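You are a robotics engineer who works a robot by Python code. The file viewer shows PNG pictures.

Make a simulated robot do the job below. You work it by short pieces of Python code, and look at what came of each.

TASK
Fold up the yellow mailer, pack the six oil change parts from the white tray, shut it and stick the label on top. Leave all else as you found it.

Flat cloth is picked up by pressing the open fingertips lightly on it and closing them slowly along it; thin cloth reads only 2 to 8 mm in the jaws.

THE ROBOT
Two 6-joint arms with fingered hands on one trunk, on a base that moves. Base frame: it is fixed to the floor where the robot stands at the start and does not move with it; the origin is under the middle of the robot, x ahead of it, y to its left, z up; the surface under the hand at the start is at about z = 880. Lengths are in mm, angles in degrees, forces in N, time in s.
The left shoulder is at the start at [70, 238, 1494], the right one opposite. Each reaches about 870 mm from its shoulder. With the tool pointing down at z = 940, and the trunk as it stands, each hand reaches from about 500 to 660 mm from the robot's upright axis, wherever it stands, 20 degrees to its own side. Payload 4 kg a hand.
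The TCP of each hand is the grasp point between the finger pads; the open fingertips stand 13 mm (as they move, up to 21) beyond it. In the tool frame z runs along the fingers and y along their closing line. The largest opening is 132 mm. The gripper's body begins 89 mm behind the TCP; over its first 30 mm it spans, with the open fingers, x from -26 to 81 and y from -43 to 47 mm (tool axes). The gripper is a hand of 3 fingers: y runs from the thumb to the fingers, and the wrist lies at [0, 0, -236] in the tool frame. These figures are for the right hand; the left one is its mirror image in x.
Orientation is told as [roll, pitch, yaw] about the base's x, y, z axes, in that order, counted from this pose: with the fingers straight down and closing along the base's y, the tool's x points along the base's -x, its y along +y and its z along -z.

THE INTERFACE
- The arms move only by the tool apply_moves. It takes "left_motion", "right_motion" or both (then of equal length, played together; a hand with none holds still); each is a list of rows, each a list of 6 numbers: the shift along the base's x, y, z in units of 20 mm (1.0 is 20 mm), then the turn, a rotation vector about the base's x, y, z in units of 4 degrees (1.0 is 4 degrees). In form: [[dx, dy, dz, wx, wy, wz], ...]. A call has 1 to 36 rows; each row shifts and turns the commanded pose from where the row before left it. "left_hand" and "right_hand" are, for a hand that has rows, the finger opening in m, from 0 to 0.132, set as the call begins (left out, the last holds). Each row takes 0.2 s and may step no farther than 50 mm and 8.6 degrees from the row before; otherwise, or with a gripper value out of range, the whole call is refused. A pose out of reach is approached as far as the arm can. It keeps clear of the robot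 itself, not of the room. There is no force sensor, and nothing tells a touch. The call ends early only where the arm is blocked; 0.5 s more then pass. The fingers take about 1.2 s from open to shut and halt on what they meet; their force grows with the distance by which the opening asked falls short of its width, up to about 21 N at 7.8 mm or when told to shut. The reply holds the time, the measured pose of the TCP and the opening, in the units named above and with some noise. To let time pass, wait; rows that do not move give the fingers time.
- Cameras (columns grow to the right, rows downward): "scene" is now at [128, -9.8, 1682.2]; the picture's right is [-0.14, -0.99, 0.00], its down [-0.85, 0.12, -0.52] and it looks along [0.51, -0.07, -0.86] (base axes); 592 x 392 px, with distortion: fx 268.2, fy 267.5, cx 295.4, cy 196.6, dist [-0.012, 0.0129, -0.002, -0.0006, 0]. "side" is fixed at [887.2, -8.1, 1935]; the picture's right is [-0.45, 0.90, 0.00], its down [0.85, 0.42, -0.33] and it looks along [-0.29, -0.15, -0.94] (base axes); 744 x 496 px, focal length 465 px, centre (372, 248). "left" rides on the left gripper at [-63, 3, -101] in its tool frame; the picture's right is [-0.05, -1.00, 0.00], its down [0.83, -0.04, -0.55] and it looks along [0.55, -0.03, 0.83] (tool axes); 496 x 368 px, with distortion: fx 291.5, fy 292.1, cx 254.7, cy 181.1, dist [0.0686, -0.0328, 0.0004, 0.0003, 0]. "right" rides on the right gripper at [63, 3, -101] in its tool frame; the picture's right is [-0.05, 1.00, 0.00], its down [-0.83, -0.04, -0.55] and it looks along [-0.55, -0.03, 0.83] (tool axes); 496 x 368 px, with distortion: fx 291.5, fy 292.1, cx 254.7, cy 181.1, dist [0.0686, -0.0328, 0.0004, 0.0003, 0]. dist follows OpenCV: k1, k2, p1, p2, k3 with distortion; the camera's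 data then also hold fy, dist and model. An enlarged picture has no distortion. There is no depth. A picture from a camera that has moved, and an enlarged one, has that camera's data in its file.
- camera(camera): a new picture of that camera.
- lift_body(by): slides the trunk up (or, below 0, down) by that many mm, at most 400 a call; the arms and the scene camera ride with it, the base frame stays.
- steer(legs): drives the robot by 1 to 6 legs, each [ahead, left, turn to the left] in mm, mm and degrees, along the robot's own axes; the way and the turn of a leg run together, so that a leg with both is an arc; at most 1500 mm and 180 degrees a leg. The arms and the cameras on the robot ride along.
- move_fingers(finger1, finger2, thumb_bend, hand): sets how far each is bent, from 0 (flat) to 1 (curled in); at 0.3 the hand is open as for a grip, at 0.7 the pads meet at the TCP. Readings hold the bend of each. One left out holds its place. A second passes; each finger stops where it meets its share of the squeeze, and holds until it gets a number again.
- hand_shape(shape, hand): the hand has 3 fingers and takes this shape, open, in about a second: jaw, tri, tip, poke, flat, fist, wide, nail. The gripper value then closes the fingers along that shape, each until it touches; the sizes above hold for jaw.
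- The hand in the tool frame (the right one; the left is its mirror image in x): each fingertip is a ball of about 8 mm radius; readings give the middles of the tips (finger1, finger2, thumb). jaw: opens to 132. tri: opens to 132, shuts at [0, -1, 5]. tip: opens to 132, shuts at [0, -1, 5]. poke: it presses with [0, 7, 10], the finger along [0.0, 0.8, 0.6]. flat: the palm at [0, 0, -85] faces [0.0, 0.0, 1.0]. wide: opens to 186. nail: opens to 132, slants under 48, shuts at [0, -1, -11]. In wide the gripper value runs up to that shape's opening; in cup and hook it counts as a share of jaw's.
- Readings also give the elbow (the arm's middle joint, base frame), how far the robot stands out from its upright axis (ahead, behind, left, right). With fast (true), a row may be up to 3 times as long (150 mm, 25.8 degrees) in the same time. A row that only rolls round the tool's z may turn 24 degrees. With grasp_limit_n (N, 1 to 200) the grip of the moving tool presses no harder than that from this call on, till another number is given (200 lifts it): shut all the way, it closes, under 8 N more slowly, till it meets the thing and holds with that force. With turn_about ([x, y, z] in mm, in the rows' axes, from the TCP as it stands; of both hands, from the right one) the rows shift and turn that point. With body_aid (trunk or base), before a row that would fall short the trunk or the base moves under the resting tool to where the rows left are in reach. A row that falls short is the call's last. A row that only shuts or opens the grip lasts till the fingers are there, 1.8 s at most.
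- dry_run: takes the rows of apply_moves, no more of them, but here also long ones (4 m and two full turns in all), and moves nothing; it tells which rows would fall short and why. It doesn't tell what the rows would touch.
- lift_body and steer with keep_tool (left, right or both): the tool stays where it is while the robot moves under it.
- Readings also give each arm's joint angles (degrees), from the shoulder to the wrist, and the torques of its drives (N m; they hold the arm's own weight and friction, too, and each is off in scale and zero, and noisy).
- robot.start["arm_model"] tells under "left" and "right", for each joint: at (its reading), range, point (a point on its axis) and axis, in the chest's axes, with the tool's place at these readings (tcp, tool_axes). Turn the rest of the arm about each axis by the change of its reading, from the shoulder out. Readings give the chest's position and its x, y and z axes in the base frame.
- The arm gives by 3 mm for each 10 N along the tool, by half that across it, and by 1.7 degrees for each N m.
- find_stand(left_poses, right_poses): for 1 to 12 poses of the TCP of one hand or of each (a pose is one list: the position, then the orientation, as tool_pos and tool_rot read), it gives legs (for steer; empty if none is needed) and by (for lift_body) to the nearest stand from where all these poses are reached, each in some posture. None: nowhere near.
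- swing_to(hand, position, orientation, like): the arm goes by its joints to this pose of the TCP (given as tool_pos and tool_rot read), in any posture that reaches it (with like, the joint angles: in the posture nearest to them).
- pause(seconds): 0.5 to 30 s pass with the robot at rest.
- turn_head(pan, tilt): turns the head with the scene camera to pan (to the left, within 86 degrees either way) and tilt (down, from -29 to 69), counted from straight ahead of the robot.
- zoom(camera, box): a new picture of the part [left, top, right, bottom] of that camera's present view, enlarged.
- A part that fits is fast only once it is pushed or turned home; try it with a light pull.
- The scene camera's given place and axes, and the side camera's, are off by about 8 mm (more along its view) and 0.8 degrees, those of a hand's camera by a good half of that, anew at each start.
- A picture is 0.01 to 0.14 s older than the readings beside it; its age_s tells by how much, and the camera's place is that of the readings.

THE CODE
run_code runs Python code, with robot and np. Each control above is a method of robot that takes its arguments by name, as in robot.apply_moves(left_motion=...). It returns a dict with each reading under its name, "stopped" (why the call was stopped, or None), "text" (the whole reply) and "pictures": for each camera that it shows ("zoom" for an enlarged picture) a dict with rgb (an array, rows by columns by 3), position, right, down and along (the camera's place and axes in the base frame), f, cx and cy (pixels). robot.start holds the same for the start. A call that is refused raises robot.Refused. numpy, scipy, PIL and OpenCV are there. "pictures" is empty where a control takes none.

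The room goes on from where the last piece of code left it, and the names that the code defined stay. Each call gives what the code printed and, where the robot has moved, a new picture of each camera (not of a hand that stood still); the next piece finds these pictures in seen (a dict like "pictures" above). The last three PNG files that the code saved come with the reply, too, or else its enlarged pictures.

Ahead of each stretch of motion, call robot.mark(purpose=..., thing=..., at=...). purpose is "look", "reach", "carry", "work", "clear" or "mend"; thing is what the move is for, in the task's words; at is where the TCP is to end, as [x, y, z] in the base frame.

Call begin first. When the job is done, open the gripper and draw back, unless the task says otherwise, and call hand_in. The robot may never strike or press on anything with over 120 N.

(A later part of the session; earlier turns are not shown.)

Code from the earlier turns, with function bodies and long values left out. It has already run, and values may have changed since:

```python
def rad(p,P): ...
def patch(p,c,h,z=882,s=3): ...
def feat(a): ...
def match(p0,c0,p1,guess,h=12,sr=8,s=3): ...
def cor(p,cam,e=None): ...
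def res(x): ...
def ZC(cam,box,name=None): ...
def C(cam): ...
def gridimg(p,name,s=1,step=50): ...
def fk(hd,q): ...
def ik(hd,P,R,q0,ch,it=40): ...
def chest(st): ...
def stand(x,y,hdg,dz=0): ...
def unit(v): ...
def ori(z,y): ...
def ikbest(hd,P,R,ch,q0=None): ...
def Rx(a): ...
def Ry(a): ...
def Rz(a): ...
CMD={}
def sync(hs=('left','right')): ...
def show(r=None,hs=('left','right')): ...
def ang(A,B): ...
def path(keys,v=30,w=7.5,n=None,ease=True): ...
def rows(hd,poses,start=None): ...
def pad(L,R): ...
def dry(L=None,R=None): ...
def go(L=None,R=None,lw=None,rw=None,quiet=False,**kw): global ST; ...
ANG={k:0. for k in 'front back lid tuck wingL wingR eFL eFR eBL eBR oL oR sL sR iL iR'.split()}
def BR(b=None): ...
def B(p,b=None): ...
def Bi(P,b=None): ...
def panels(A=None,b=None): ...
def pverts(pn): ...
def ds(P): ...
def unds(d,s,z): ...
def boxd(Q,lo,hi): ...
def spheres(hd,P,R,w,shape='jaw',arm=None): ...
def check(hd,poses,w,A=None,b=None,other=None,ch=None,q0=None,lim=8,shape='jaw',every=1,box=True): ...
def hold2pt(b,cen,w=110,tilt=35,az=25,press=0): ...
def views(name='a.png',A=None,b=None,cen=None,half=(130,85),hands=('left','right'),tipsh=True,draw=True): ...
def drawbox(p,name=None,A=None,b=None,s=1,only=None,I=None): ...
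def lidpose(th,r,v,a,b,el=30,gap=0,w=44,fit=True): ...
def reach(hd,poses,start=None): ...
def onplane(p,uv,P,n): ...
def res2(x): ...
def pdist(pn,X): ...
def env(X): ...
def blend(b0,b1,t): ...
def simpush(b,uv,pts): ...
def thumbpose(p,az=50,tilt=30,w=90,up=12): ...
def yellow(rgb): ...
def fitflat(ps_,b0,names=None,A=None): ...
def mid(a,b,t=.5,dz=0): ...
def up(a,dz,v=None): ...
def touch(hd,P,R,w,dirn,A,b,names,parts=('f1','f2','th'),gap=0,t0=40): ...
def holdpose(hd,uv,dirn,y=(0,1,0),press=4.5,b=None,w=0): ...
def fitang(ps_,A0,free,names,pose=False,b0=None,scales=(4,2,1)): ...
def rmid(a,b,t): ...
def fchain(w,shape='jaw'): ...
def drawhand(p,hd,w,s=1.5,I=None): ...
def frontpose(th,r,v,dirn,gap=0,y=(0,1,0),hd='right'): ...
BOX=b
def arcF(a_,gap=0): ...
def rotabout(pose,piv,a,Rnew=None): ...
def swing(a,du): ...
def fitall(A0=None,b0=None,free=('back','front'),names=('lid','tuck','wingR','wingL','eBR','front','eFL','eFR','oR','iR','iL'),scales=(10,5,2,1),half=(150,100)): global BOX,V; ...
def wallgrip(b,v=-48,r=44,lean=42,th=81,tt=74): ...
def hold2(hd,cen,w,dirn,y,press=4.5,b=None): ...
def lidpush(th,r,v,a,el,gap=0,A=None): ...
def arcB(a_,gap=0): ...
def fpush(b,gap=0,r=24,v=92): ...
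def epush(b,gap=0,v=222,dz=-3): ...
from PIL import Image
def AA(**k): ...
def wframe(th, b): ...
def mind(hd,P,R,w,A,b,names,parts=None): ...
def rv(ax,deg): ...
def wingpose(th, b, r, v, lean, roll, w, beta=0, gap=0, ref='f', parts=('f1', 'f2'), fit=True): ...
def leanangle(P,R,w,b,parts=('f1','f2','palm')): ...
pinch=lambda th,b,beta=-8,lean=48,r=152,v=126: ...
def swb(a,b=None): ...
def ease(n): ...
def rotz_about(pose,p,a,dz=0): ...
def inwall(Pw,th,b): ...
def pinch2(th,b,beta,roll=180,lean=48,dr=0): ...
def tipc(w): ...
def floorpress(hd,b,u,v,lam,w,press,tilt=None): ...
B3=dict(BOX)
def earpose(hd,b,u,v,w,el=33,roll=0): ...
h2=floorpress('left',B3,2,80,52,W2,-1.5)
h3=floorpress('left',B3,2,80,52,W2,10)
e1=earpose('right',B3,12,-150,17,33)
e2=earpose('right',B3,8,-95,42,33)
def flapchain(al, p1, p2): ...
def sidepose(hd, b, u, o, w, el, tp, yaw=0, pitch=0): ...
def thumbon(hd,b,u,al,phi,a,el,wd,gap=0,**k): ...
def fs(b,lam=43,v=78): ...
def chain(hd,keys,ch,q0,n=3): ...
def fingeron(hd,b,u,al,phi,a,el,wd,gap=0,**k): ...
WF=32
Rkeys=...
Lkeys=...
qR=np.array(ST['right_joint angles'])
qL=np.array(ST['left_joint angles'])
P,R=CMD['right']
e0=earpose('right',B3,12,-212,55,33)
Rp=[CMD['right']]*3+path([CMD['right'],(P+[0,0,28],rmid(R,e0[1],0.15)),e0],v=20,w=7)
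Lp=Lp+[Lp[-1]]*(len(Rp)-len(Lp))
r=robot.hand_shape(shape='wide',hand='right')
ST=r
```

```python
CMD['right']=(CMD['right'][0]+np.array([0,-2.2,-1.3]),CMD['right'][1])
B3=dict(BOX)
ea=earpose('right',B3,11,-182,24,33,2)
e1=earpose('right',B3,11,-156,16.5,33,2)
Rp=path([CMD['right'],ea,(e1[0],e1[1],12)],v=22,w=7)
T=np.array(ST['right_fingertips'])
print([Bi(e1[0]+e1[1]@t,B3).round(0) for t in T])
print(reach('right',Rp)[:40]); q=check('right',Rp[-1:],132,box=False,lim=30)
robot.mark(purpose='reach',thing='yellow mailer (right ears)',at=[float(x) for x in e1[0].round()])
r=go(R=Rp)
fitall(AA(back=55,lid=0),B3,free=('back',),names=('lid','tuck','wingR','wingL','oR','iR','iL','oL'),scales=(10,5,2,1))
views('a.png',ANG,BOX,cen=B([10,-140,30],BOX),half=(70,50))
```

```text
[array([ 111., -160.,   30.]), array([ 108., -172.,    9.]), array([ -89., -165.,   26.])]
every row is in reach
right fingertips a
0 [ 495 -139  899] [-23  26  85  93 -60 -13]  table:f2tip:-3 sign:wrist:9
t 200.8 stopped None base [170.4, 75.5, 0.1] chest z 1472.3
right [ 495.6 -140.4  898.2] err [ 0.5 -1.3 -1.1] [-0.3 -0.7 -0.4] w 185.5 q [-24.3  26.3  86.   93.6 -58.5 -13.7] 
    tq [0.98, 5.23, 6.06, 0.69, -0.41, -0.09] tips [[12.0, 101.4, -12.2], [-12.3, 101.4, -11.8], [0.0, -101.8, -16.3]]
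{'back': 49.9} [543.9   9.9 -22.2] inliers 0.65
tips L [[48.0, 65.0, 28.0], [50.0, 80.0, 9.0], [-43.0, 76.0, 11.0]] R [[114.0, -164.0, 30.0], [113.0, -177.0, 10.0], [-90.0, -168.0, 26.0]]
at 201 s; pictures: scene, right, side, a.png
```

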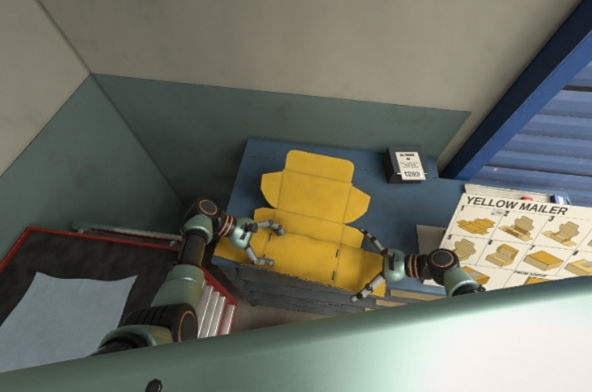

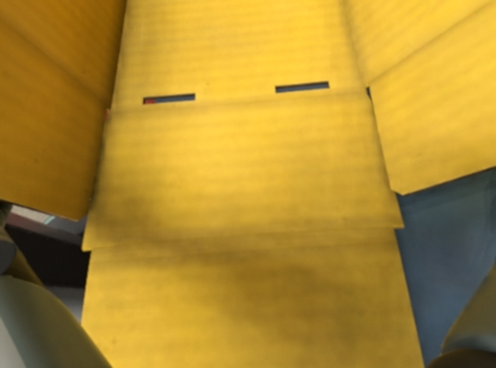

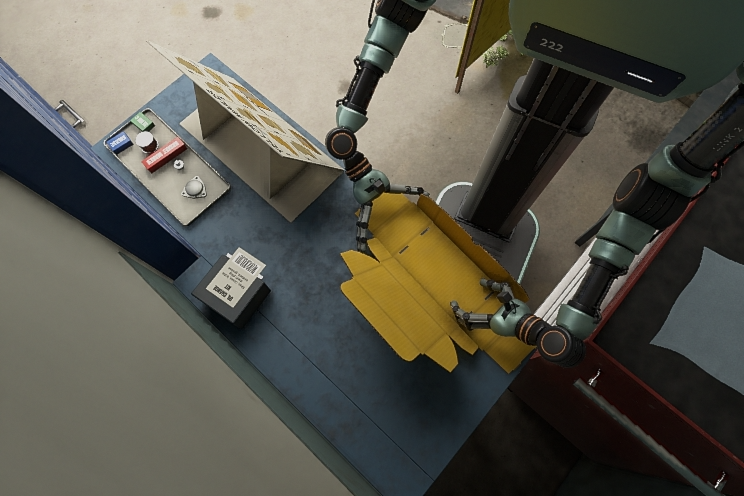

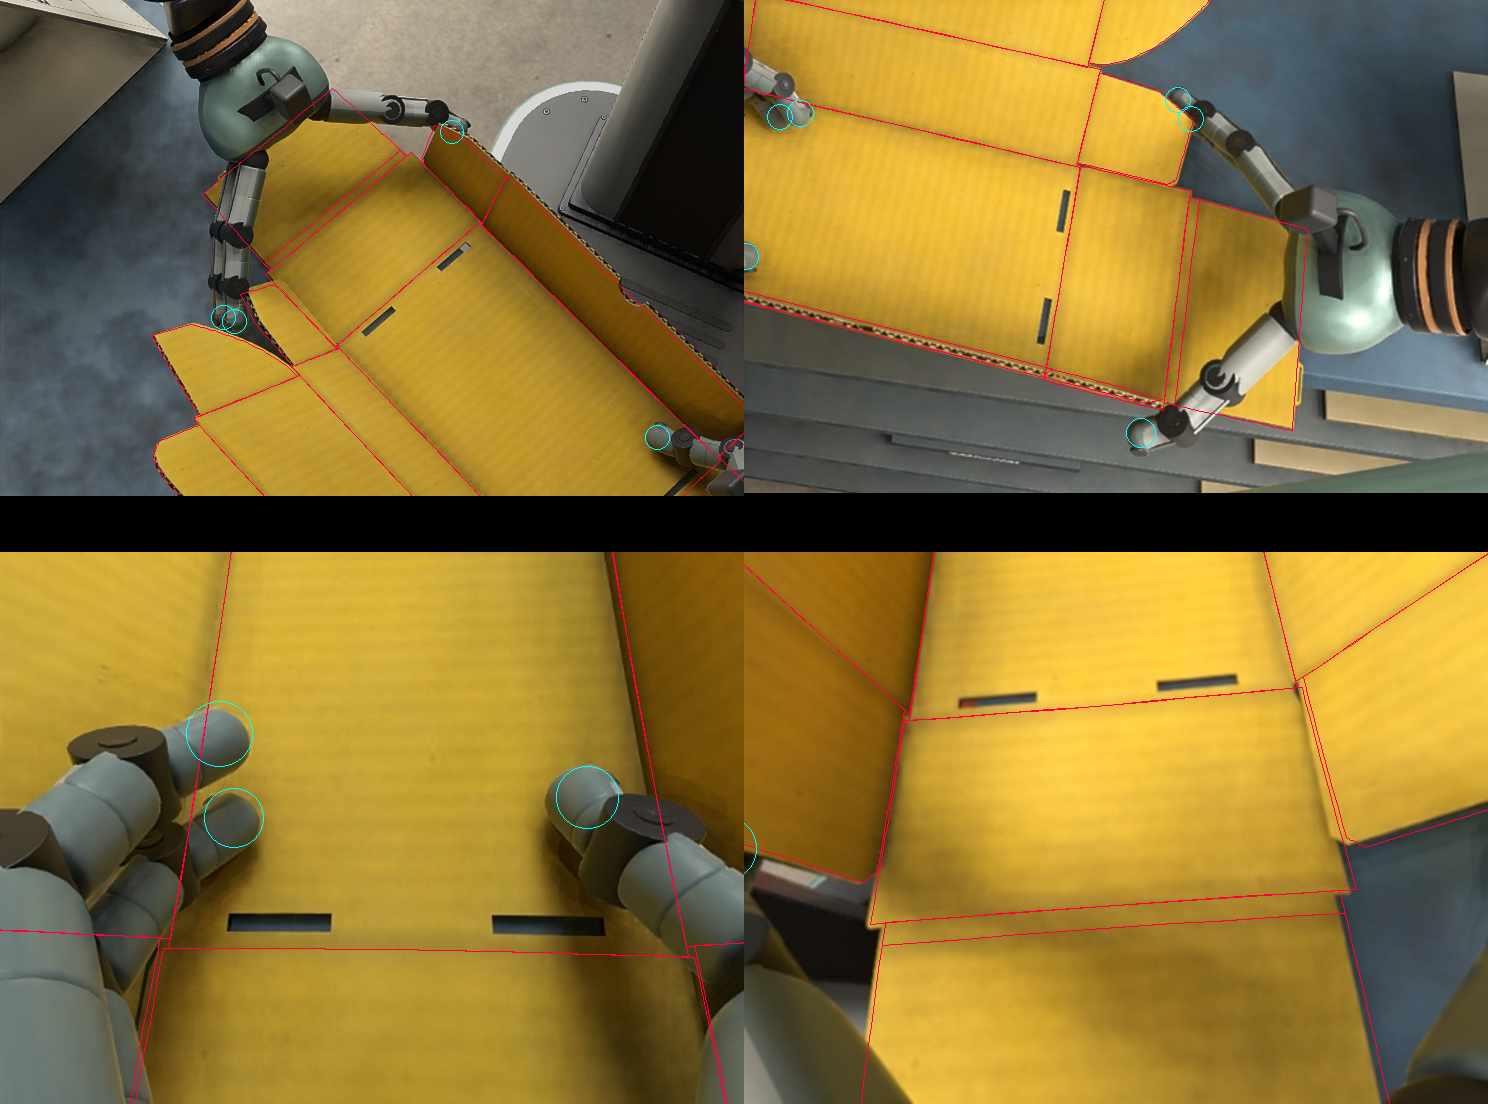

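```python
CMD['right']=(CMD['right'][0]+np.array([0.3,-1.0,-0.8]),CMD['right'][1])
e3=earpose('right',B3,1,-159,30,33,2)
Rp=[mid(CMD['right'],e3,0.7),e3,e3,e3,e3,e3]
robot.mark(purpose='work',thing='yellow mailer (fold the right ears in)',at=[float(x) for x in e3[0].round()])
r=go(R=Rp,rw=90)
fitall(AA(back=88,lid=0,eFR=30,eBR=30,front=88),B3,free=('back','eFR','eBR'),names=('lid','tuck','wingR','wingL','oR','iR','iL','oL','eFR','eBR'),scales=(10,5,2,1))
views('a.png',ANG,BOX,cen=B([10,-130,30],BOX),half=(70,50))
```

```text
t 203.2 stopped None base [170.4, 75.6, 0.1] chest z 1472.3
right [ 485.8 -137.8  913.5] err [1.  0.3 0.7] [-0.3 -0.6  0. ] w 61.3 q [-27.4  28.   90.7  94.1 -57.2 -11.5] 
    tq [0.32, 5.87, 6.37, 0.69, -0.28, -0.03] tips [[12.0, 47.5, 9.2], [-11.9, 30.5, 5.3], [0.0, -28.7, 2.2]]
{'back': 67.0, 'eFR': 34.6, 'eBR': 39.4} [543.4  10.2 -22.3] inliers 0.62
tips L [[48.0, 65.0, 28.0], [50.0, 80.0, 10.0], [-43.0, 75.0, 11.0]] R [[51.0, -145.0, 35.0], [33.0, -161.0, 17.0], [-26.0, -156.0, 30.0]]
at 203 s; pictures: scene, right, side, a.png
```

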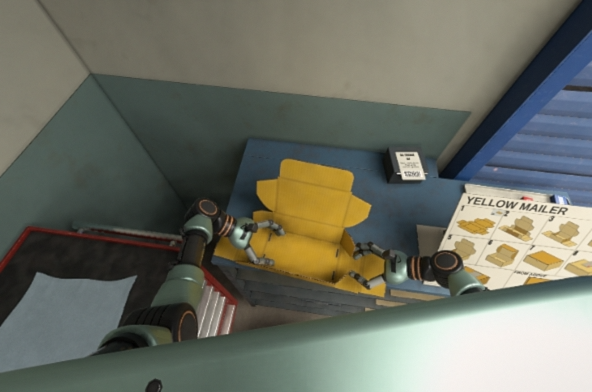

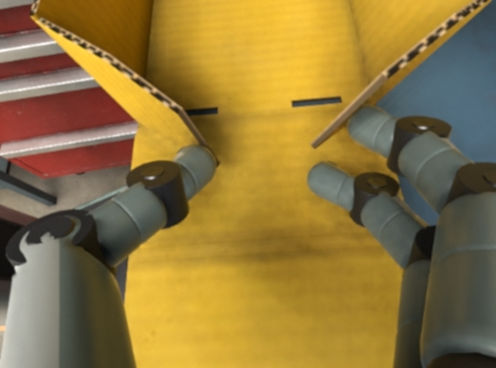

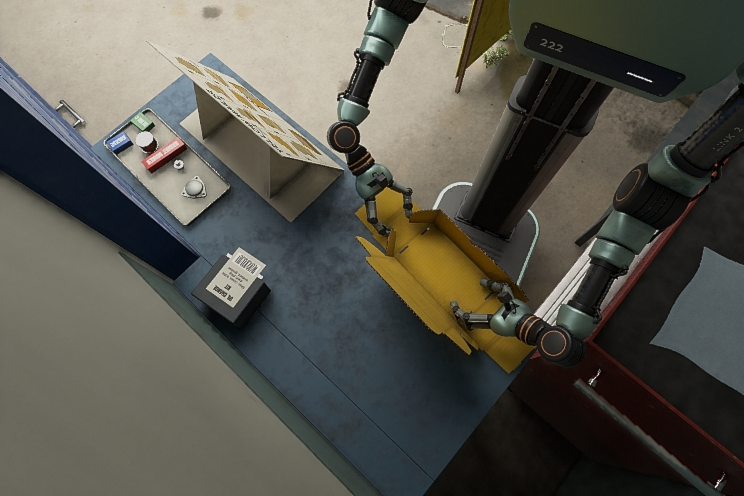

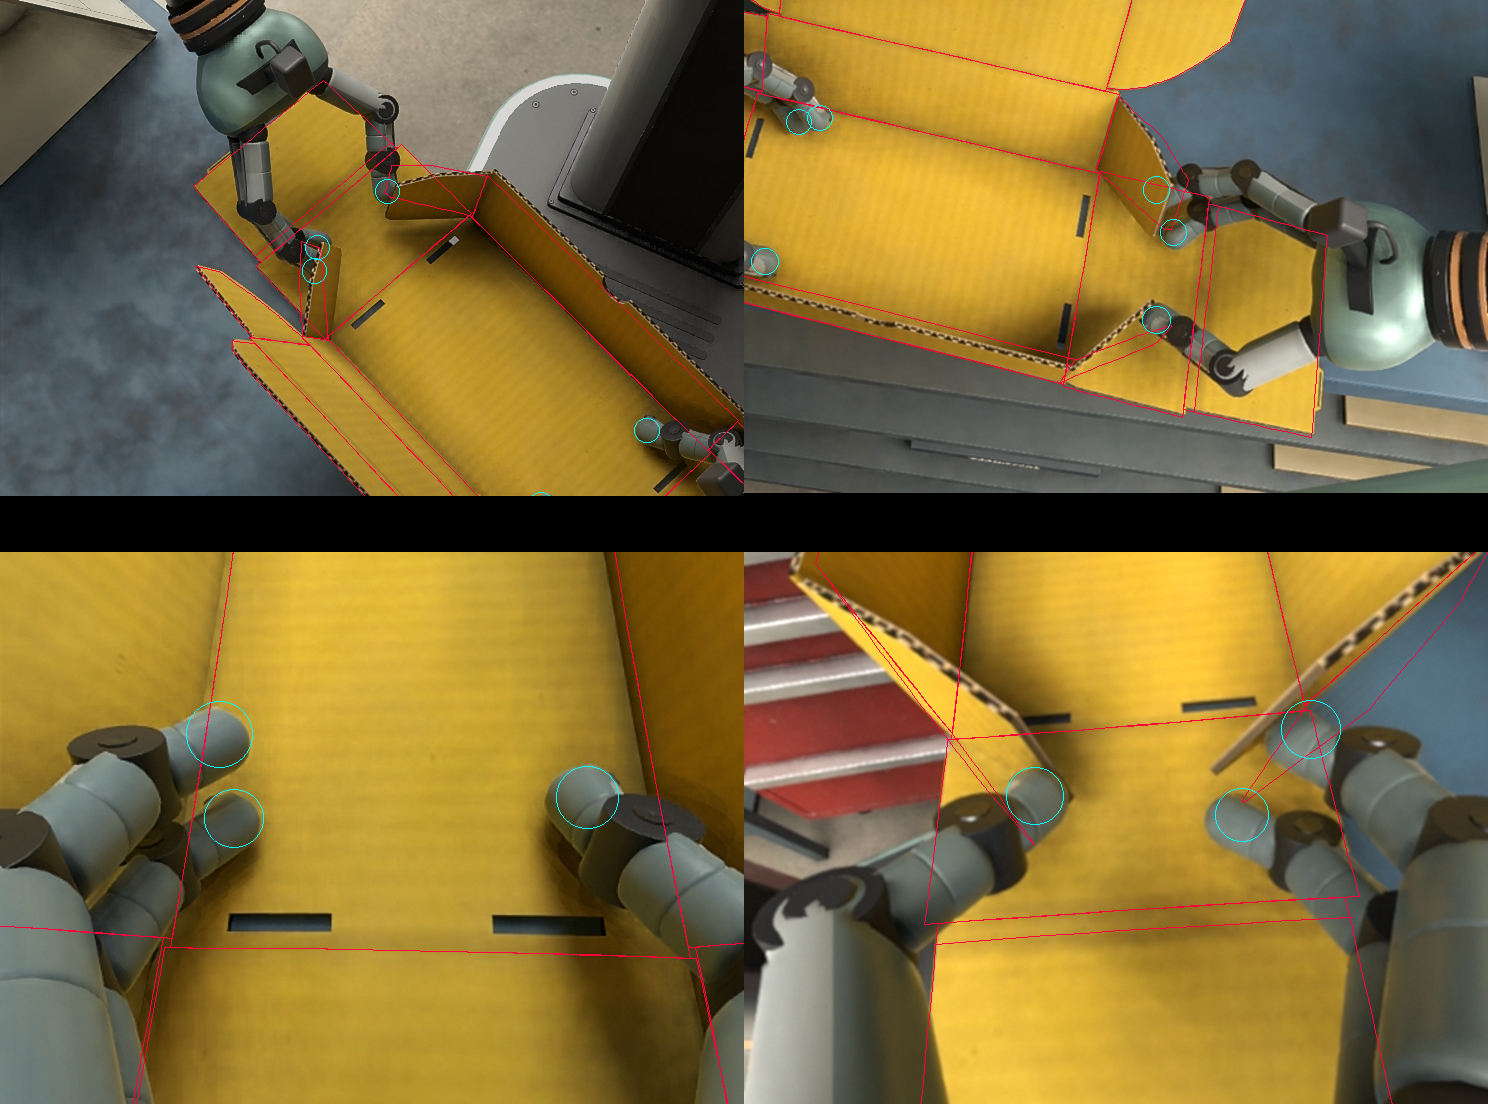

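```python
r=robot.camera(camera='right'); print(r['text'][:1500]); print(ST['right_bend'],ST['right_shape'])
Image.fromarray(r['pictures']['right']['rgb']).resize((992,736)).save('r.png')
```

```text
taken
[0.46, 0.56, 0.56] wide
at 203 s; pictures: r.png
```

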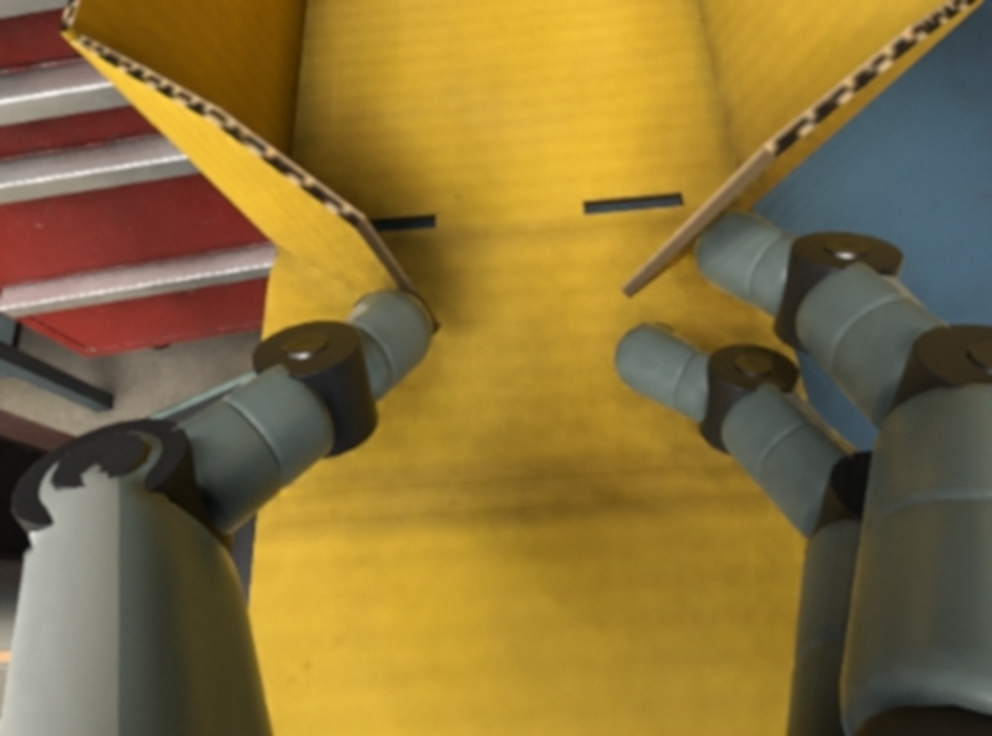

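```python
def spheres3(hd,P,R,ws):
    o=[spheres(hd,P,R,w) for w in ws]; nm=o[0][0]; X=o[0][1].copy()
    for i,n in enumerate(nm):
        if n.startswith('f2'): X[i]=o[1][1][i]
        if n.startswith('th'): X[i]=o[2][1][i]
    return nm,X,o[0][2]
def md3(hd,P,R,ws,A,b,names):
    nm,X,rr=spheres3(hd,P,R,ws); pn=panels(A,b); out=[]
    for k in names:
        d=np.asarray(pdist(pn[k],X))-rr; i=int(np.argmin(d)); out.append((round(float(d[i]),1),k,nm[i],i))
    return min(out)
def earang(hd,pose,ws,ear,A,b):
    for e in np.arange(150,0,-1.):
        A2=dict(A); A2[ear]=e
        m=md3(hd,pose[0],pose[1],ws,A2,b,[ear])
        if m[0]<=0: return e,m[2],m[3]
    return None
ws=(78,44,41)
def ep(u,v,w,yaw,el=33):
    P,R=earpose('right',B3,u,v,w,el,2); return P,Rz(yaw)@R
for ps in [CMD['right'],ep(1,-135,35,-3),ep(1,-112,39,-7),ep(1,-98,40,-10),ep(1,-90,41,-12),ep(1,-86,41,-12)]:
    print(Bi(ps[0],B3).round(0),[earang('right',ps,ws,'eFR',AA(front=f),B3) for f in (76,84)],[earang('right',ps,ws,'eBR',AA(back=k),B3) for k in (52,60,68)],
      md3('right',*ps,ws,AA(back=68,front=82),B3,['front','back','wingR','lid','oR','iR']))
```

```text
[   1. -159.   30.] [(np.float64(54.0), 'thtip', 22), (np.float64(52.0), 'thtip', 22)] [(np.float64(54.0), 'f1tip', 0), (np.float64(52.0), 'f1tip', 0), (np.float64(49.0), 'f1tip', 0)] (8.0, 'oR', 'f2tip', 11)
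[   1. -135.   35.] [(np.float64(79.0), 'thtip', 22), (np.float64(78.0), 'thtip', 22)] [(np.float64(79.0), 'f1tip', 0), (np.float64(78.0), 'f1tip', 0), (np.float64(77.0), 'f1tip', 0)] (13.0, 'oR', 'f2tip', 11)
[   1. -112.   39.] [(np.float64(109.0), 'thtip', 22), (np.float64(111.0), 'thtip', 22)] [(np.float64(106.0), 'f1tip', 0), (np.float64(108.0), 'f1tip', 0), (np.float64(111.0), 'f1tip', 0)] (17.0, 'oR', 'f2tip', 11)
[  1. -98.  40.] [(np.float64(124.0), 'thtip', 22), (np.float64(127.0), 'thtip', 22)] [(np.float64(120.0), 'f1tip', 0), (np.float64(123.0), 'f1tip', 0), (np.float64(127.0), 'f1tip', 0)] (13.2, 'front', 'th', 27)
[  1. -90.  41.] [(np.float64(131.0), 'thtip', 22), (np.float64(137.0), 'th', 31)] [(np.float64(126.0), 'f1tip', 0), (np.float64(130.0), 'f1tip', 0), (np.float64(134.0), 'f1tip', 0)] (7.9, 'front', 'th', 27)
[  1. -86.  41.] [(np.float64(134.0), 'thtip', 22), (np.float64(141.0), 'th', 31)] [(np.float64(130.0), 'f1tip', 0), (np.float64(133.0), 'f1tip', 0), (np.float64(138.0), 'f1tip', 0)] (7.2, 'front', 'th', 27)
at 203 s; pictures: none, as the robot has not moved
```

```python
K=[CMD['right'],ep(2,-135,35,-3),ep(2,-112,39,-7),ep(3,-98,40,-10),ep(3,-89,41,-12)]
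Rp=path(K,v=12,w=5)
print(len(Rp),reach('right',Rp)[:40])
robot.mark(purpose='work',thing='yellow mailer (fold the right ears in)',at=[float(x) for x in Rp[-1][0].round()])
r=go(R=Rp)
fitall(AA(back=58,lid=0,eFR=132,eBR=130,front=80),B3,free=('back',),names=('lid','tuck','wingR','wingL','oR','iR','iL','oL'),scales=(10,5,2,1))
views('a.png',ANG,BOX,cen=B([10,-100,30],BOX),half=(70,50))
```

```text
7 every row is in reach
right fingertips a
t 205.2 stopped None base [170.4, 75.6, 0.1] chest z 1472.3
right [514.3 -72.3 923.9] err [1.3 1.8 0.1] [-0.5 -0.8 -0.6] w 86.9 q [-29.9  15.1  99.9  77.3 -47.5   2.9] 
    tq [-0.12, 2.79, 6.12, 0.6, -0.2, -0.13] tips [[11.9, 51.7, 4.5], [-12.2, 52.2, 4.2], [0.4, -51.3, 3.7]]
{'back': 50.5} [543.6  10.  -22.2] inliers 0.71
tips L [[48.0, 66.0, 28.0], [50.0, 81.0, 9.0], [-42.0, 75.0, 11.0]] R [[57.0, -90.0, 48.0], [54.0, -103.0, 28.0], [-45.0, -72.0, 40.0]]
at 205 s; pictures: scene, right, side, a.png
```

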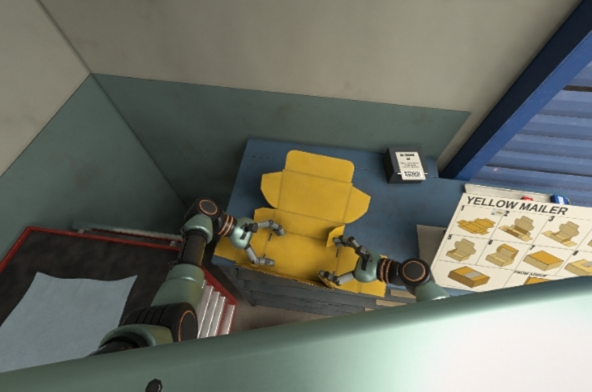

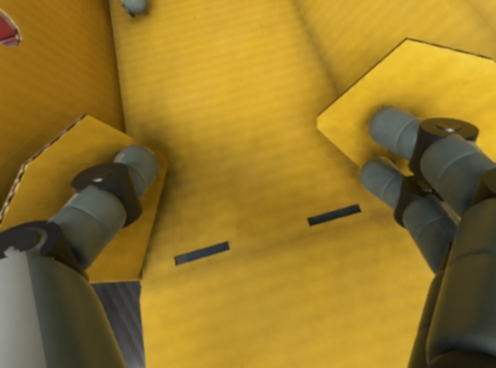

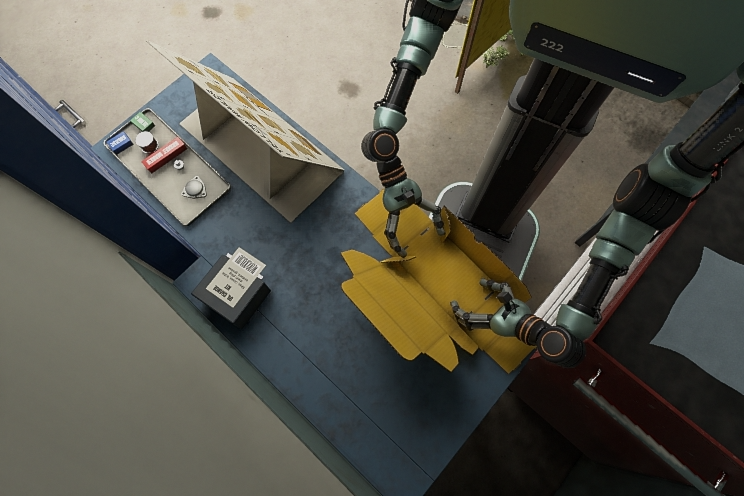

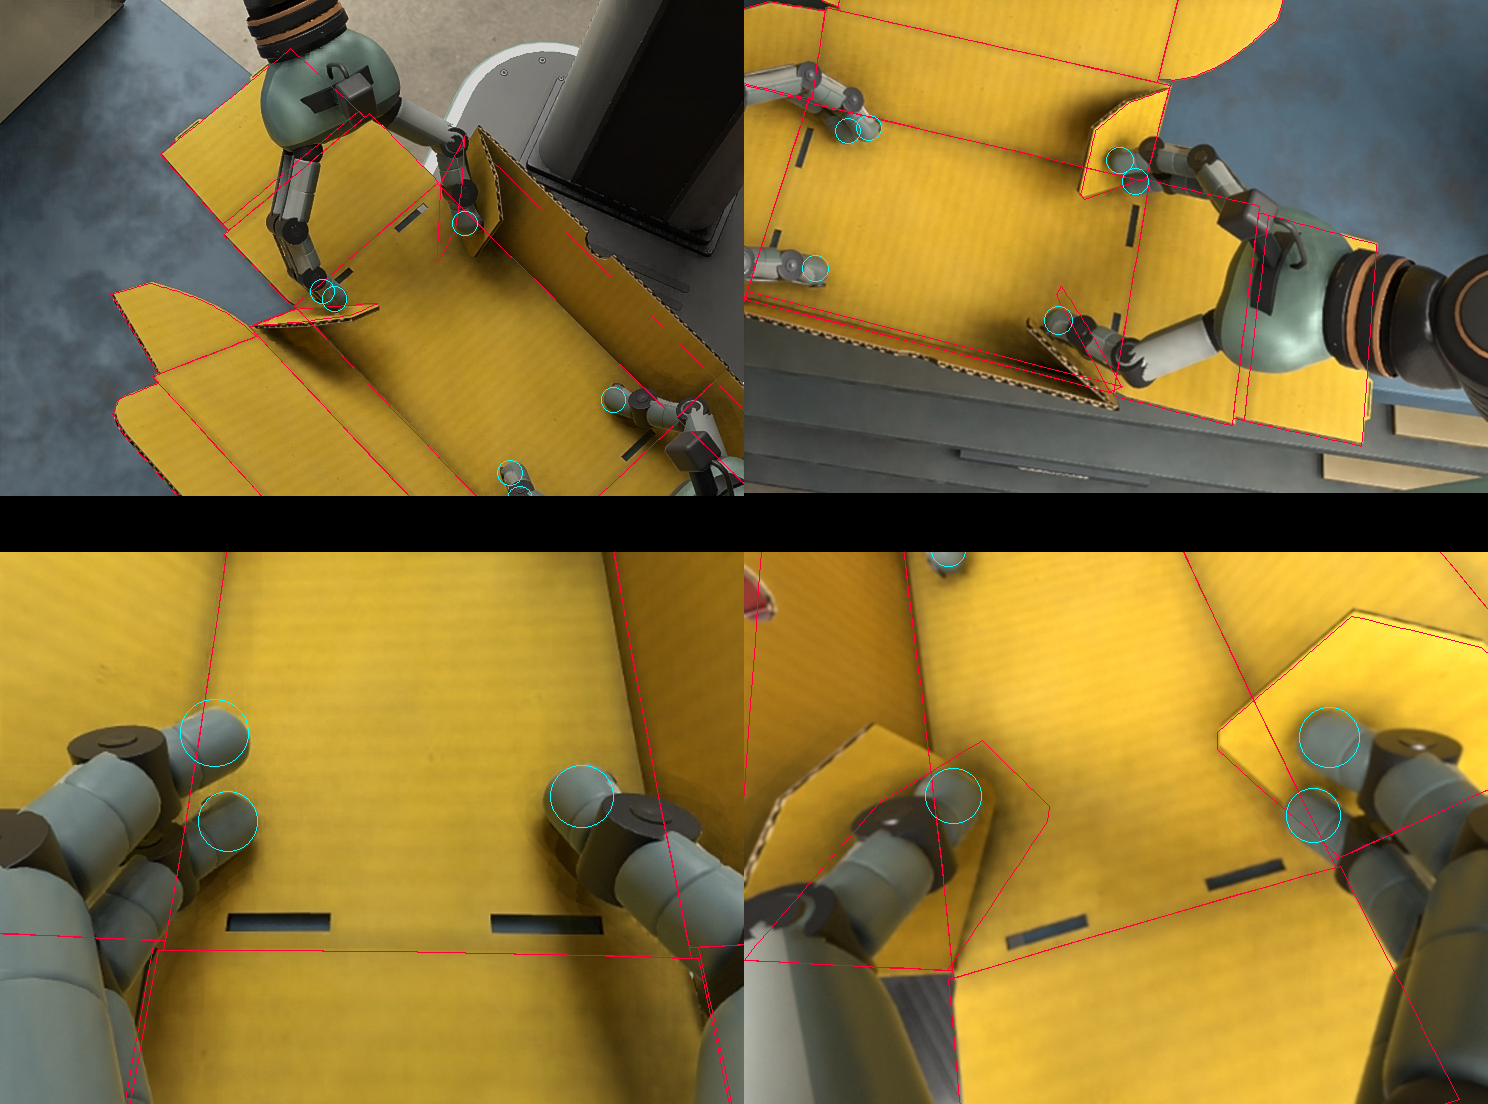

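```python
fitall(AA(back=50,eFR=135,eBR=130,front=62),BOX,free=('front','eFR','eBR'),names=('eFR','eBR','front','oR','iR'),scales=(8,4,2,1))
CMD['right']=(CMD['right'][0]+np.array([0.8,1.0,0]),CMD['right'][1])
K=[CMD['right'],ep(2,-130,42,-6),ep(-4,-200,62,0,31)]
Rp=path(K,v=24,w=6)
robot.mark(purpose='clear',thing='yellow mailer (right ears)',at=[float(x) for x in Rp[-1][0].round()])
r=go(R=Rp)
fitall(AA(back=52,eFR=78,eBR=75,front=74),B3,free=('back','front','eFR','eBR'),names=('lid','tuck','wingR','eFR','eBR','front','oR','iR','iL'),scales=(15,8,4,2,1))
views('a.png',ANG,BOX,cen=B([10,-100,30],BOX),half=(70,50))
```

```text
{'front': 70.9, 'eFR': 136.8, 'eBR': 94.6} [540.9   9.2 -21.6] inliers 0.62
tips L [[51.0, 67.0, 28.0], [53.0, 82.0, 9.0], [-39.0, 78.0, 11.0]] R [[58.0, -88.0, 48.0], [55.0, -101.0, 28.0], [-44.0, -70.0, 40.0]]
t 207.1 stopped None base [170.4, 75.6, 0.1] chest z 1472.3
right [ 463.7 -175.1  944.9] err [-1.  -0.9  0.1] [-0.7 -0.7 -0.6] w 88.4 q [-34.7  38.9  95.1 108.7 -53.2 -15.9] 
    tq [-0.41, 7.49, 4.46, 0.57, -0.23, -0.06] tips [[12.1, 53.3, 4.7], [-11.2, 53.2, 5.9], [0.0, -54.7, 3.3]]
{'back': 49.2, 'front': 68.8, 'eFR': 103.1, 'eBR': 26.8} [543.5   9.9 -22.2] inliers 0.71
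tips L [[48.0, 66.0, 28.0], [50.0, 81.0, 9.0], [-43.0, 75.0, 11.0]] R [[50.0, -193.0, 69.0], [49.0, -204.0, 49.0], [-58.0, -197.0, 61.0]]
at 207 s; pictures: scene, right, side, a.png
```

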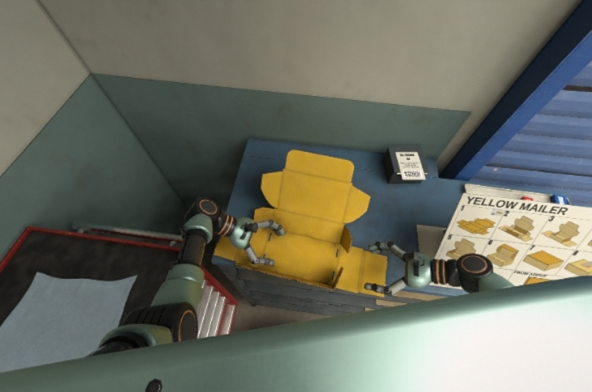

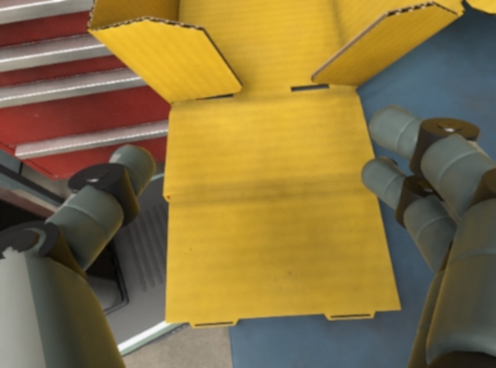

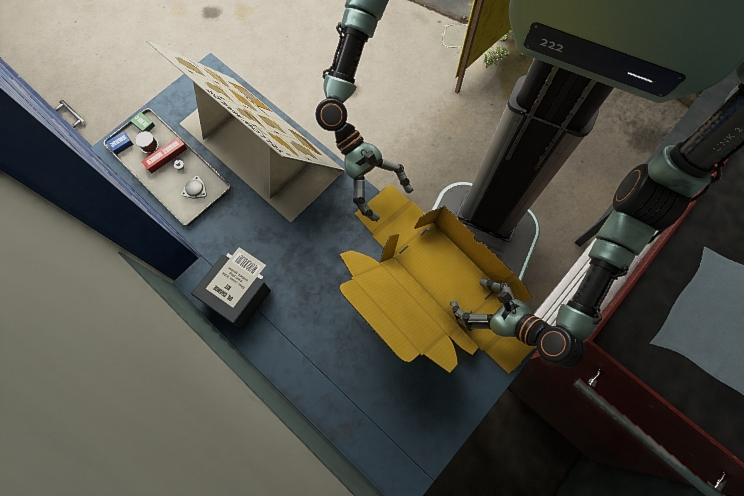

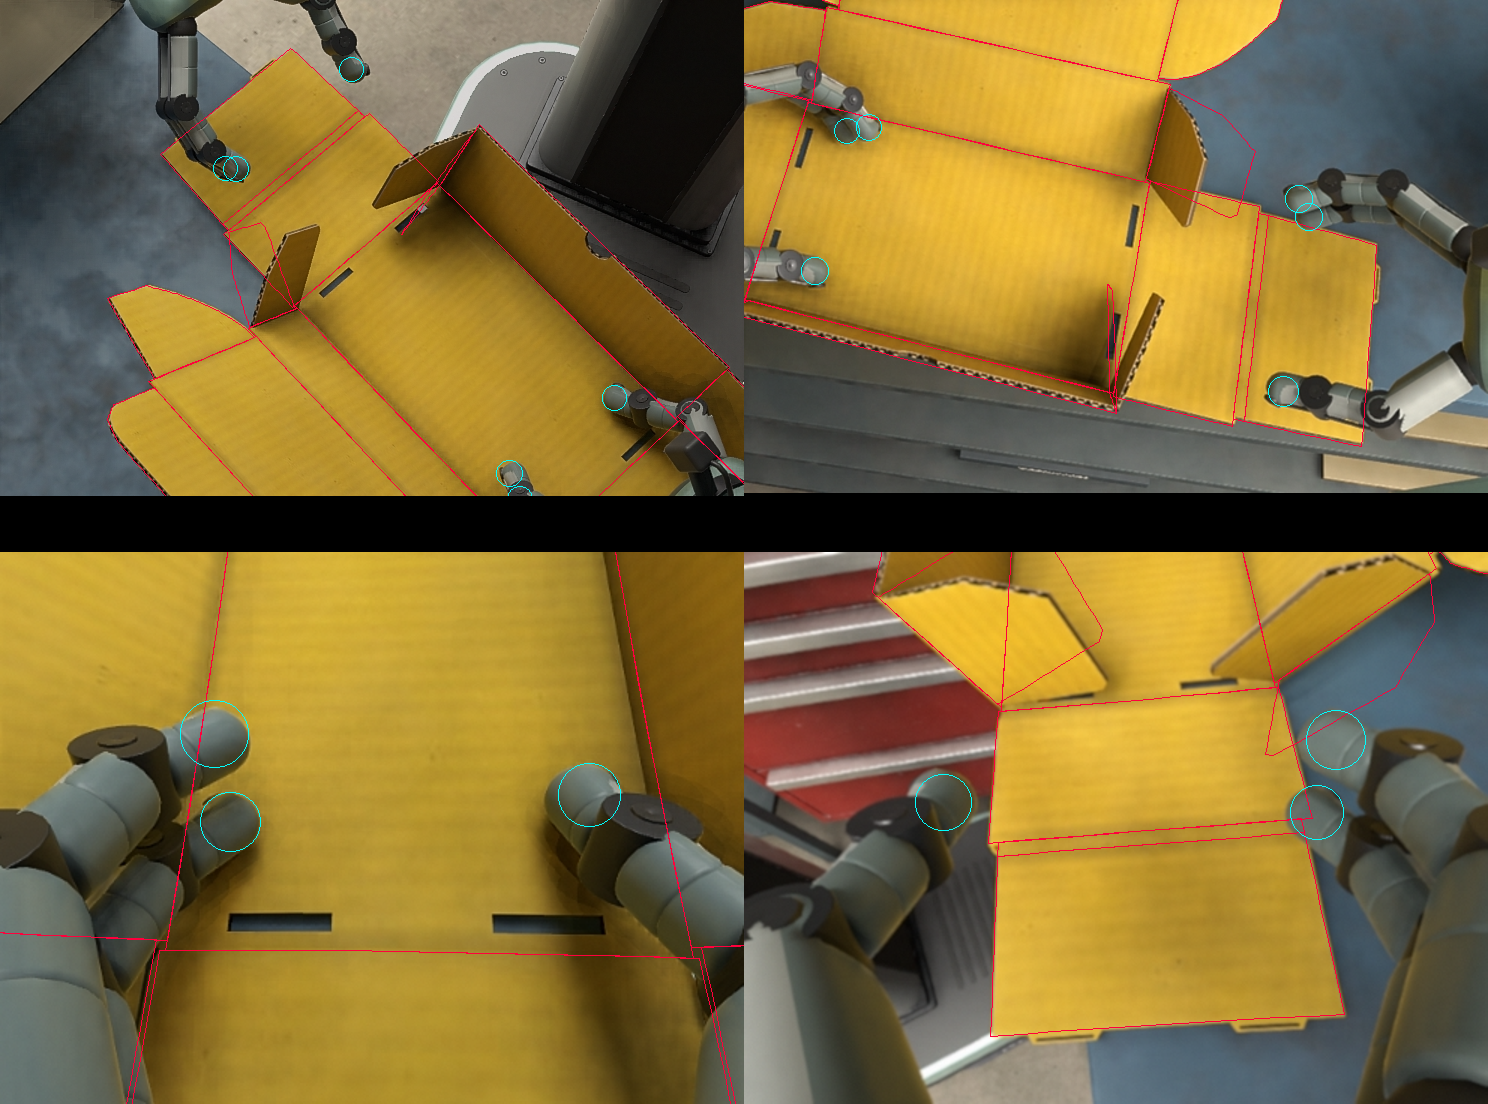

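```python
ANG.update(eFR=75,eBR=62); B3=dict(BOX)
def fs2(b,u,v,lam,tilt,w,press,hd='left'):
    sg=1 if hd=='left' else -1
    z=np.array([0,-sg*np.sin(np.radians(lam)),-np.cos(np.radians(lam))])
    Rr=Ry(tilt)@ori(z,np.array([1.,0,0])); y,zz=tipc(w)
    X=np.array([[12,y,zz],[-12,y,zz]])@Rr.T; lo=X[np.argmin(X[:,2])]
    return B(np.array([u,v,9.5-press])-lo,b),BR(b)@Rr
def frontang(pose,w,b,hd='left'):
    for f in np.arange(120,50,-1.):
        m=mind(hd,pose[0],pose[1],w,AA(front=f),b,['front','eFL'],('th','palm','neck'))
        if m[0]<=0: return f,m[1:]
ch=chest(ST)
for w_ in (50,):
 for lam in (46,52):
  for u_ in (-22,-14):
   for tilt in (-8,0,8,14):
    ps=fs2(B3,u_,82,lam,tilt,w_,0); q,e,_=ik('left',*ps,qL,ch)
    nm,X,rr=spheres('left',*ps,w_)
    print(w_,lam,u_,tilt,frontang(ps,w_,B3),'thumb',Bi(X[22],B3).round(0),'q2',q[1].round(1),round(e,1), 'palm',mind('left',*ps,w_,AA(front=90),B3,['front','eFL'],('palm',))[0])
views('a.png',ANG,BOX,cen=B([10,-100,30],BOX),half=(70,50))
```

```text
50 46 -22 -8 (np.float64(71.0), ('eFL', 'th', 24)) thumb [-90.  74.   9.] q2 -6.9 0.0 palm 2.1
50 46 -22 0 (np.float64(73.0), ('eFL', 'th', 25)) thumb [-89.  74.  18.] q2 -7.8 0.0 palm 8.4
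50 46 -22 8 (np.float64(73.0), ('front', 'th', 26)) thumb [-87.  74.  27.] q2 -8.6 0.0 palm 14.0
50 46 -22 14 (np.float64(76.0), ('front', 'th', 28)) thumb [-85.  74.  34.] q2 -9.1 0.0 palm 19.7
50 46 -14 -8 (np.float64(79.0), ('eFL', 'th', 23)) thumb [-82.  74.   9.] q2 -7.2 0.0 palm 2.0
50 46 -14 0 (np.float64(81.0), ('eFL', 'th', 25)) thumb [-81.  74.  18.] q2 -8.1 0.0 palm 7.4
50 46 -14 8 (np.float64(84.0), ('front', 'thtip', 22)) thumb [-79.  74.  27.] q2 -8.8 0.0 palm 15.5
50 46 -14 14 (np.float64(89.0), ('front', 'thtip', 22)) thumb [-77.  74.  34.] q2 -9.2 0.0 palm 22.6
50 52 -22 -8 (np.float64(97.0), ('eFL', 'palm', 35)) thumb [-90.  75.  10.] q2 -4.4 0.0 palm -1.6
50 52 -22 0 (np.float64(77.0), ('eFL', 'th', 24)) thumb [-89.  75.  19.] q2 -5.3 0.2 palm 4.3
50 52 -22 8 (np.float64(76.0), ('eFL', 'th', 25)) thumb [-87.  75.  28.] q2 -6.1 0.0 palm 9.3
50 52 -22 14 (np.float64(77.0), ('front', 'thtip', 22)) thumb [-85.  75.  35.] q2 -6.6 0.0 palm 14.4
50 52 -14 -8 (np.float64(102.0), ('eFL', 'palm', 35)) thumb [-82.  75.  10.] q2 -4.7 0.2 palm -1.6
50 52 -14 0 (np.float64(85.0), ('eFL', 'th', 24)) thumb [-81.  75.  19.] q2 -5.5 0.1 palm 3.2
50 52 -14 8 (np.float64(85.0), ('eFL', 'th', 25)) thumb [-79.  75.  28.] q2 -6.3 0.1 palm 10.7
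50 52 -14 14 (np.float64(89.0), ('front', 'thtip', 22)) thumb [-77.  75.  35.] q2 -6.8 0.0 palm 17.4
at 207 s; pictures: a.png
```

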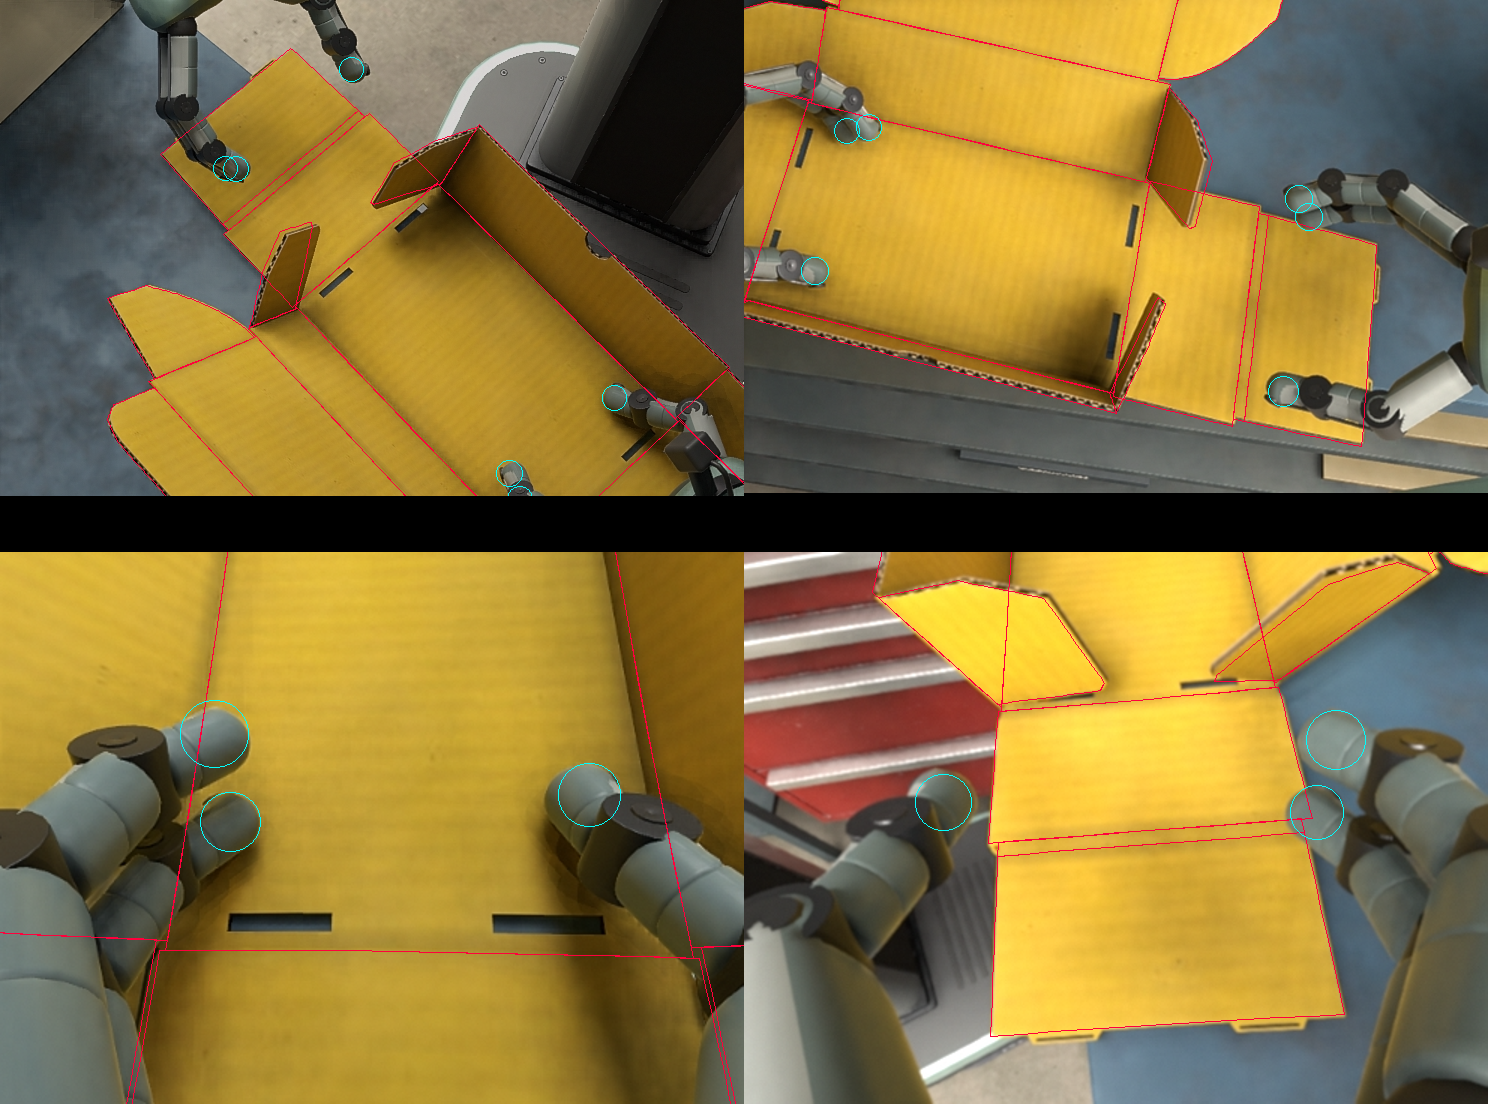

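```python
ANG.update(eBR=66)
WL=62
for u_ in (-32,-38):
  for tilt in (10,16):
    ps=fs2(B3,u_,82,52,tilt,WL,0); q,e,_=ik('left',*ps,qL,ch); nm,X,rr=spheres('left',*ps,WL)
    print(u_,tilt,mind('left',*ps,WL,ANG,B3,['front','eFL']),'thumb',Bi(X[22],B3).round(0),q[1].round(1))
LH=lambda u,v,pr: fs2(B3,u,v,52,14,WL,pr)
CMD['left']=(CMD['left'][0]+np.array([0.5,-1.0,0.5]),CMD['left'][1])
K=[CMD['left'],LH(42,90,-28),LH(15,98,-60),LH(-40,98,-62),LH(-42,86,-25),(*LH(-38,80,-3),12),(*LH(-38,80,7),8)]
Lp=path(K,v=22,w=6)
q=check('left',Lp,WL,ANG,B3,lim=10)
WF=32
s0=thumbon('right',B3,-45,0,0,88,25,WF,gap=6); s1=thumbon('right',B3,-45,0,0,53,25,WF,gap=5)
Rp=path([CMD['right'],up(thumbon('right',B3,-45,0,0,88,27,WF),30),(*s0,15),(*s1,12)],v=22,w=8)
q=check('right',Rp,WF,ANG,B3,lim=12)
```

```text
-32 10 (8.1, 'eFL', 'th', 25) thumb [-108.   75.   33.] -5.8
-32 16 (6.8, 'front', 'th', 29) thumb [-105.   75.   40.] -6.3
-38 10 (12.1, 'eFL', 'th', 25) thumb [-114.   75.   33.] -5.6
-38 16 (12.8, 'front', 'th', 29) thumb [-111.   75.   40.] -6.1
0 [578  83 898] [ 16  -6  54  43 -90 -29]  table:f2tip:-0 base:f2tip:-4
1 [581  84 913] [ 19  -7  53  41 -94 -23]  base:f2tip:7
2 [582  85 928] [ 21  -7  52  40 -98 -17]  
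3 [582  88 944] [  23   -8   52   39 -103  -12]  
4 [573  96 964] [  19   -7   61   40 -107   -8]  
5 [558 106 974] [  15   -7   69   41 -111   -6]  
6 [536 116 975] [  11   -6   75   42 -113   -6]  
7 [514 125 976] [   7   -5   81   43 -114   -5]  
8 [506 124 969] [   5   -5   81   43 -113   -6]  
9 [503 117 943] [   6   -6   76   41 -109   -9]  
10 [503 112 929] [   7   -6   72   40 -107  -11]  
11 [504 108 919] [   7   -6   69   39 -105  -12]  table:f2tip:10 base:f2tip:6
12 [504 108 910] [   8   -6   67   39 -104  -14]  table:f2tip:1 base:f2tip:-2 eFL:th:10
13 [504 108 907] [   8   -6   66   39 -103  -14]  table:f2tip:-2 base:f2tip:-6 eFL:th:7
0 [ 460 -178  945] [-34  39  94 109 -55 -20]  
1 [ 450 -185  945] [-36  40  93 113 -54 -31]  
2 [ 441 -191  944] [-37  41  93 116 -54 -41]  
3 [ 433 -197  943] [-39  42  92 118 -54 -52]  
4 [ 426 -203  942] [-40  43  91 121 -54 -62]  
5 [ 419 -208  941] [-40  43  90 123 -54 -72]  
6 [ 414 -212  939] [-41  44  89 124 -55 -82]  
7 [ 409 -215  938] [-41  44  88 125 -56 -92]  
8 [ 405 -218  935] [ -41   43   87  126  -57 -101]  
9 [ 402 -221  933] [ -41   43   86  126  -58 -110]  
10 [ 400 -222  930] [ -40   43   84  126  -59 -118]  
11 [ 399 -223  927] [ -39   42   83  126  -61 -126]  
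12 [ 399 -224  914] [ -36   39   79  124  -63 -129]  
13 [ 399 -224  895] [ -32   36   72  122  -67 -131]  
14 [ 400 -223  890] [ -31   35   70  122  -68 -132]  
15 [ 403 -215  890] [ -31   34   71  120  -67 -131]  iR:thtip:9
16 [ 409 -200  891] [ -31   33   73  118  -66 -129]  table:thtip:12 iR:thtip:5
17 [ 412 -192  891] [ -31   32   75  117  -65 -128]  table:thtip:11 iR:thtip:5
at 207 s; pictures: none, as the robot has not moved
```

```python
K=[CMD['left'],LH(42,90,-28),LH(15,98,-60),LH(-38,98,-62),LH(-39,86,-25),(*LH(-35,80,-3),12),(*LH(-35,80,7),8)]
Lp=path(K,v=22,w=6)
Lp=Lp+[Lp[-1]]*(len(Rp)-len(Lp))
print(reach('left',Lp)[:40],reach('right',Rp)[:40])
robot.mark(purpose='reach',thing='yellow mailer (right side flap)',at=[float(x) for x in Rp[-1][0].round()])
r=go(L=Lp,R=Rp,lw=WL,rw=WF)
A_=dict(ANG)
fitall(A_,B3,free=('back',),names=('lid','tuck','wingR','wingL','oR','iR','iL','oL'),scales=(8,4,2,1))
views('a.png',ANG,BOX,cen=B([-10,-70,30],BOX),half=(110,75))
```

```text
every row is in reach
left fingertips at every row is in reach
right fingertips a
t 211.9 stopped None base [170.4, 75.6, 0.1] chest z 1472.3
left [507.9 105.8 911.8] err [ 0.7 -1.3  5. ] [-1.1 -1.2 -0.5] w 60.1 q [   7.7   -6.3   67.4   39.3 -103.8  -14.8] 
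    tq [3.35, 2.27, 1.64, -2.65, 1.89, 0.5] tips [[-12.0, 38.8, 4.9], [12.2, 36.7, 4.5], [0.9, -39.6, 4.7]]
right [ 410.9 -192.9  890.5] err [-1.5 -1.  -0.8] [ 0.5 -0.6  0. ] w 32.0 q [ -31.3   32.4   74.1  118.4  -65.8 -129.8] 
    tq [-1.87, 7.79, 3.74, 0.51, -0.6, -0.02] tips [[12.3, 23.7, 4.7], [-11.6, 24.1, 4.7], [-0.2, -24.7, 4.7]]
{'back': 49.3} [543.8  10.2 -22.2] inliers 0.73
tips L [[-30.0, 63.0, 27.0], [-36.0, 78.0, 9.0], [-109.0, 72.0, 34.0]] R [[-59.0, -224.0, 27.0], [-35.0, -224.0, 28.0], [-46.0, -244.0, -17.0]]
at 212 s; pictures: scene, right, left, side, a.png
```

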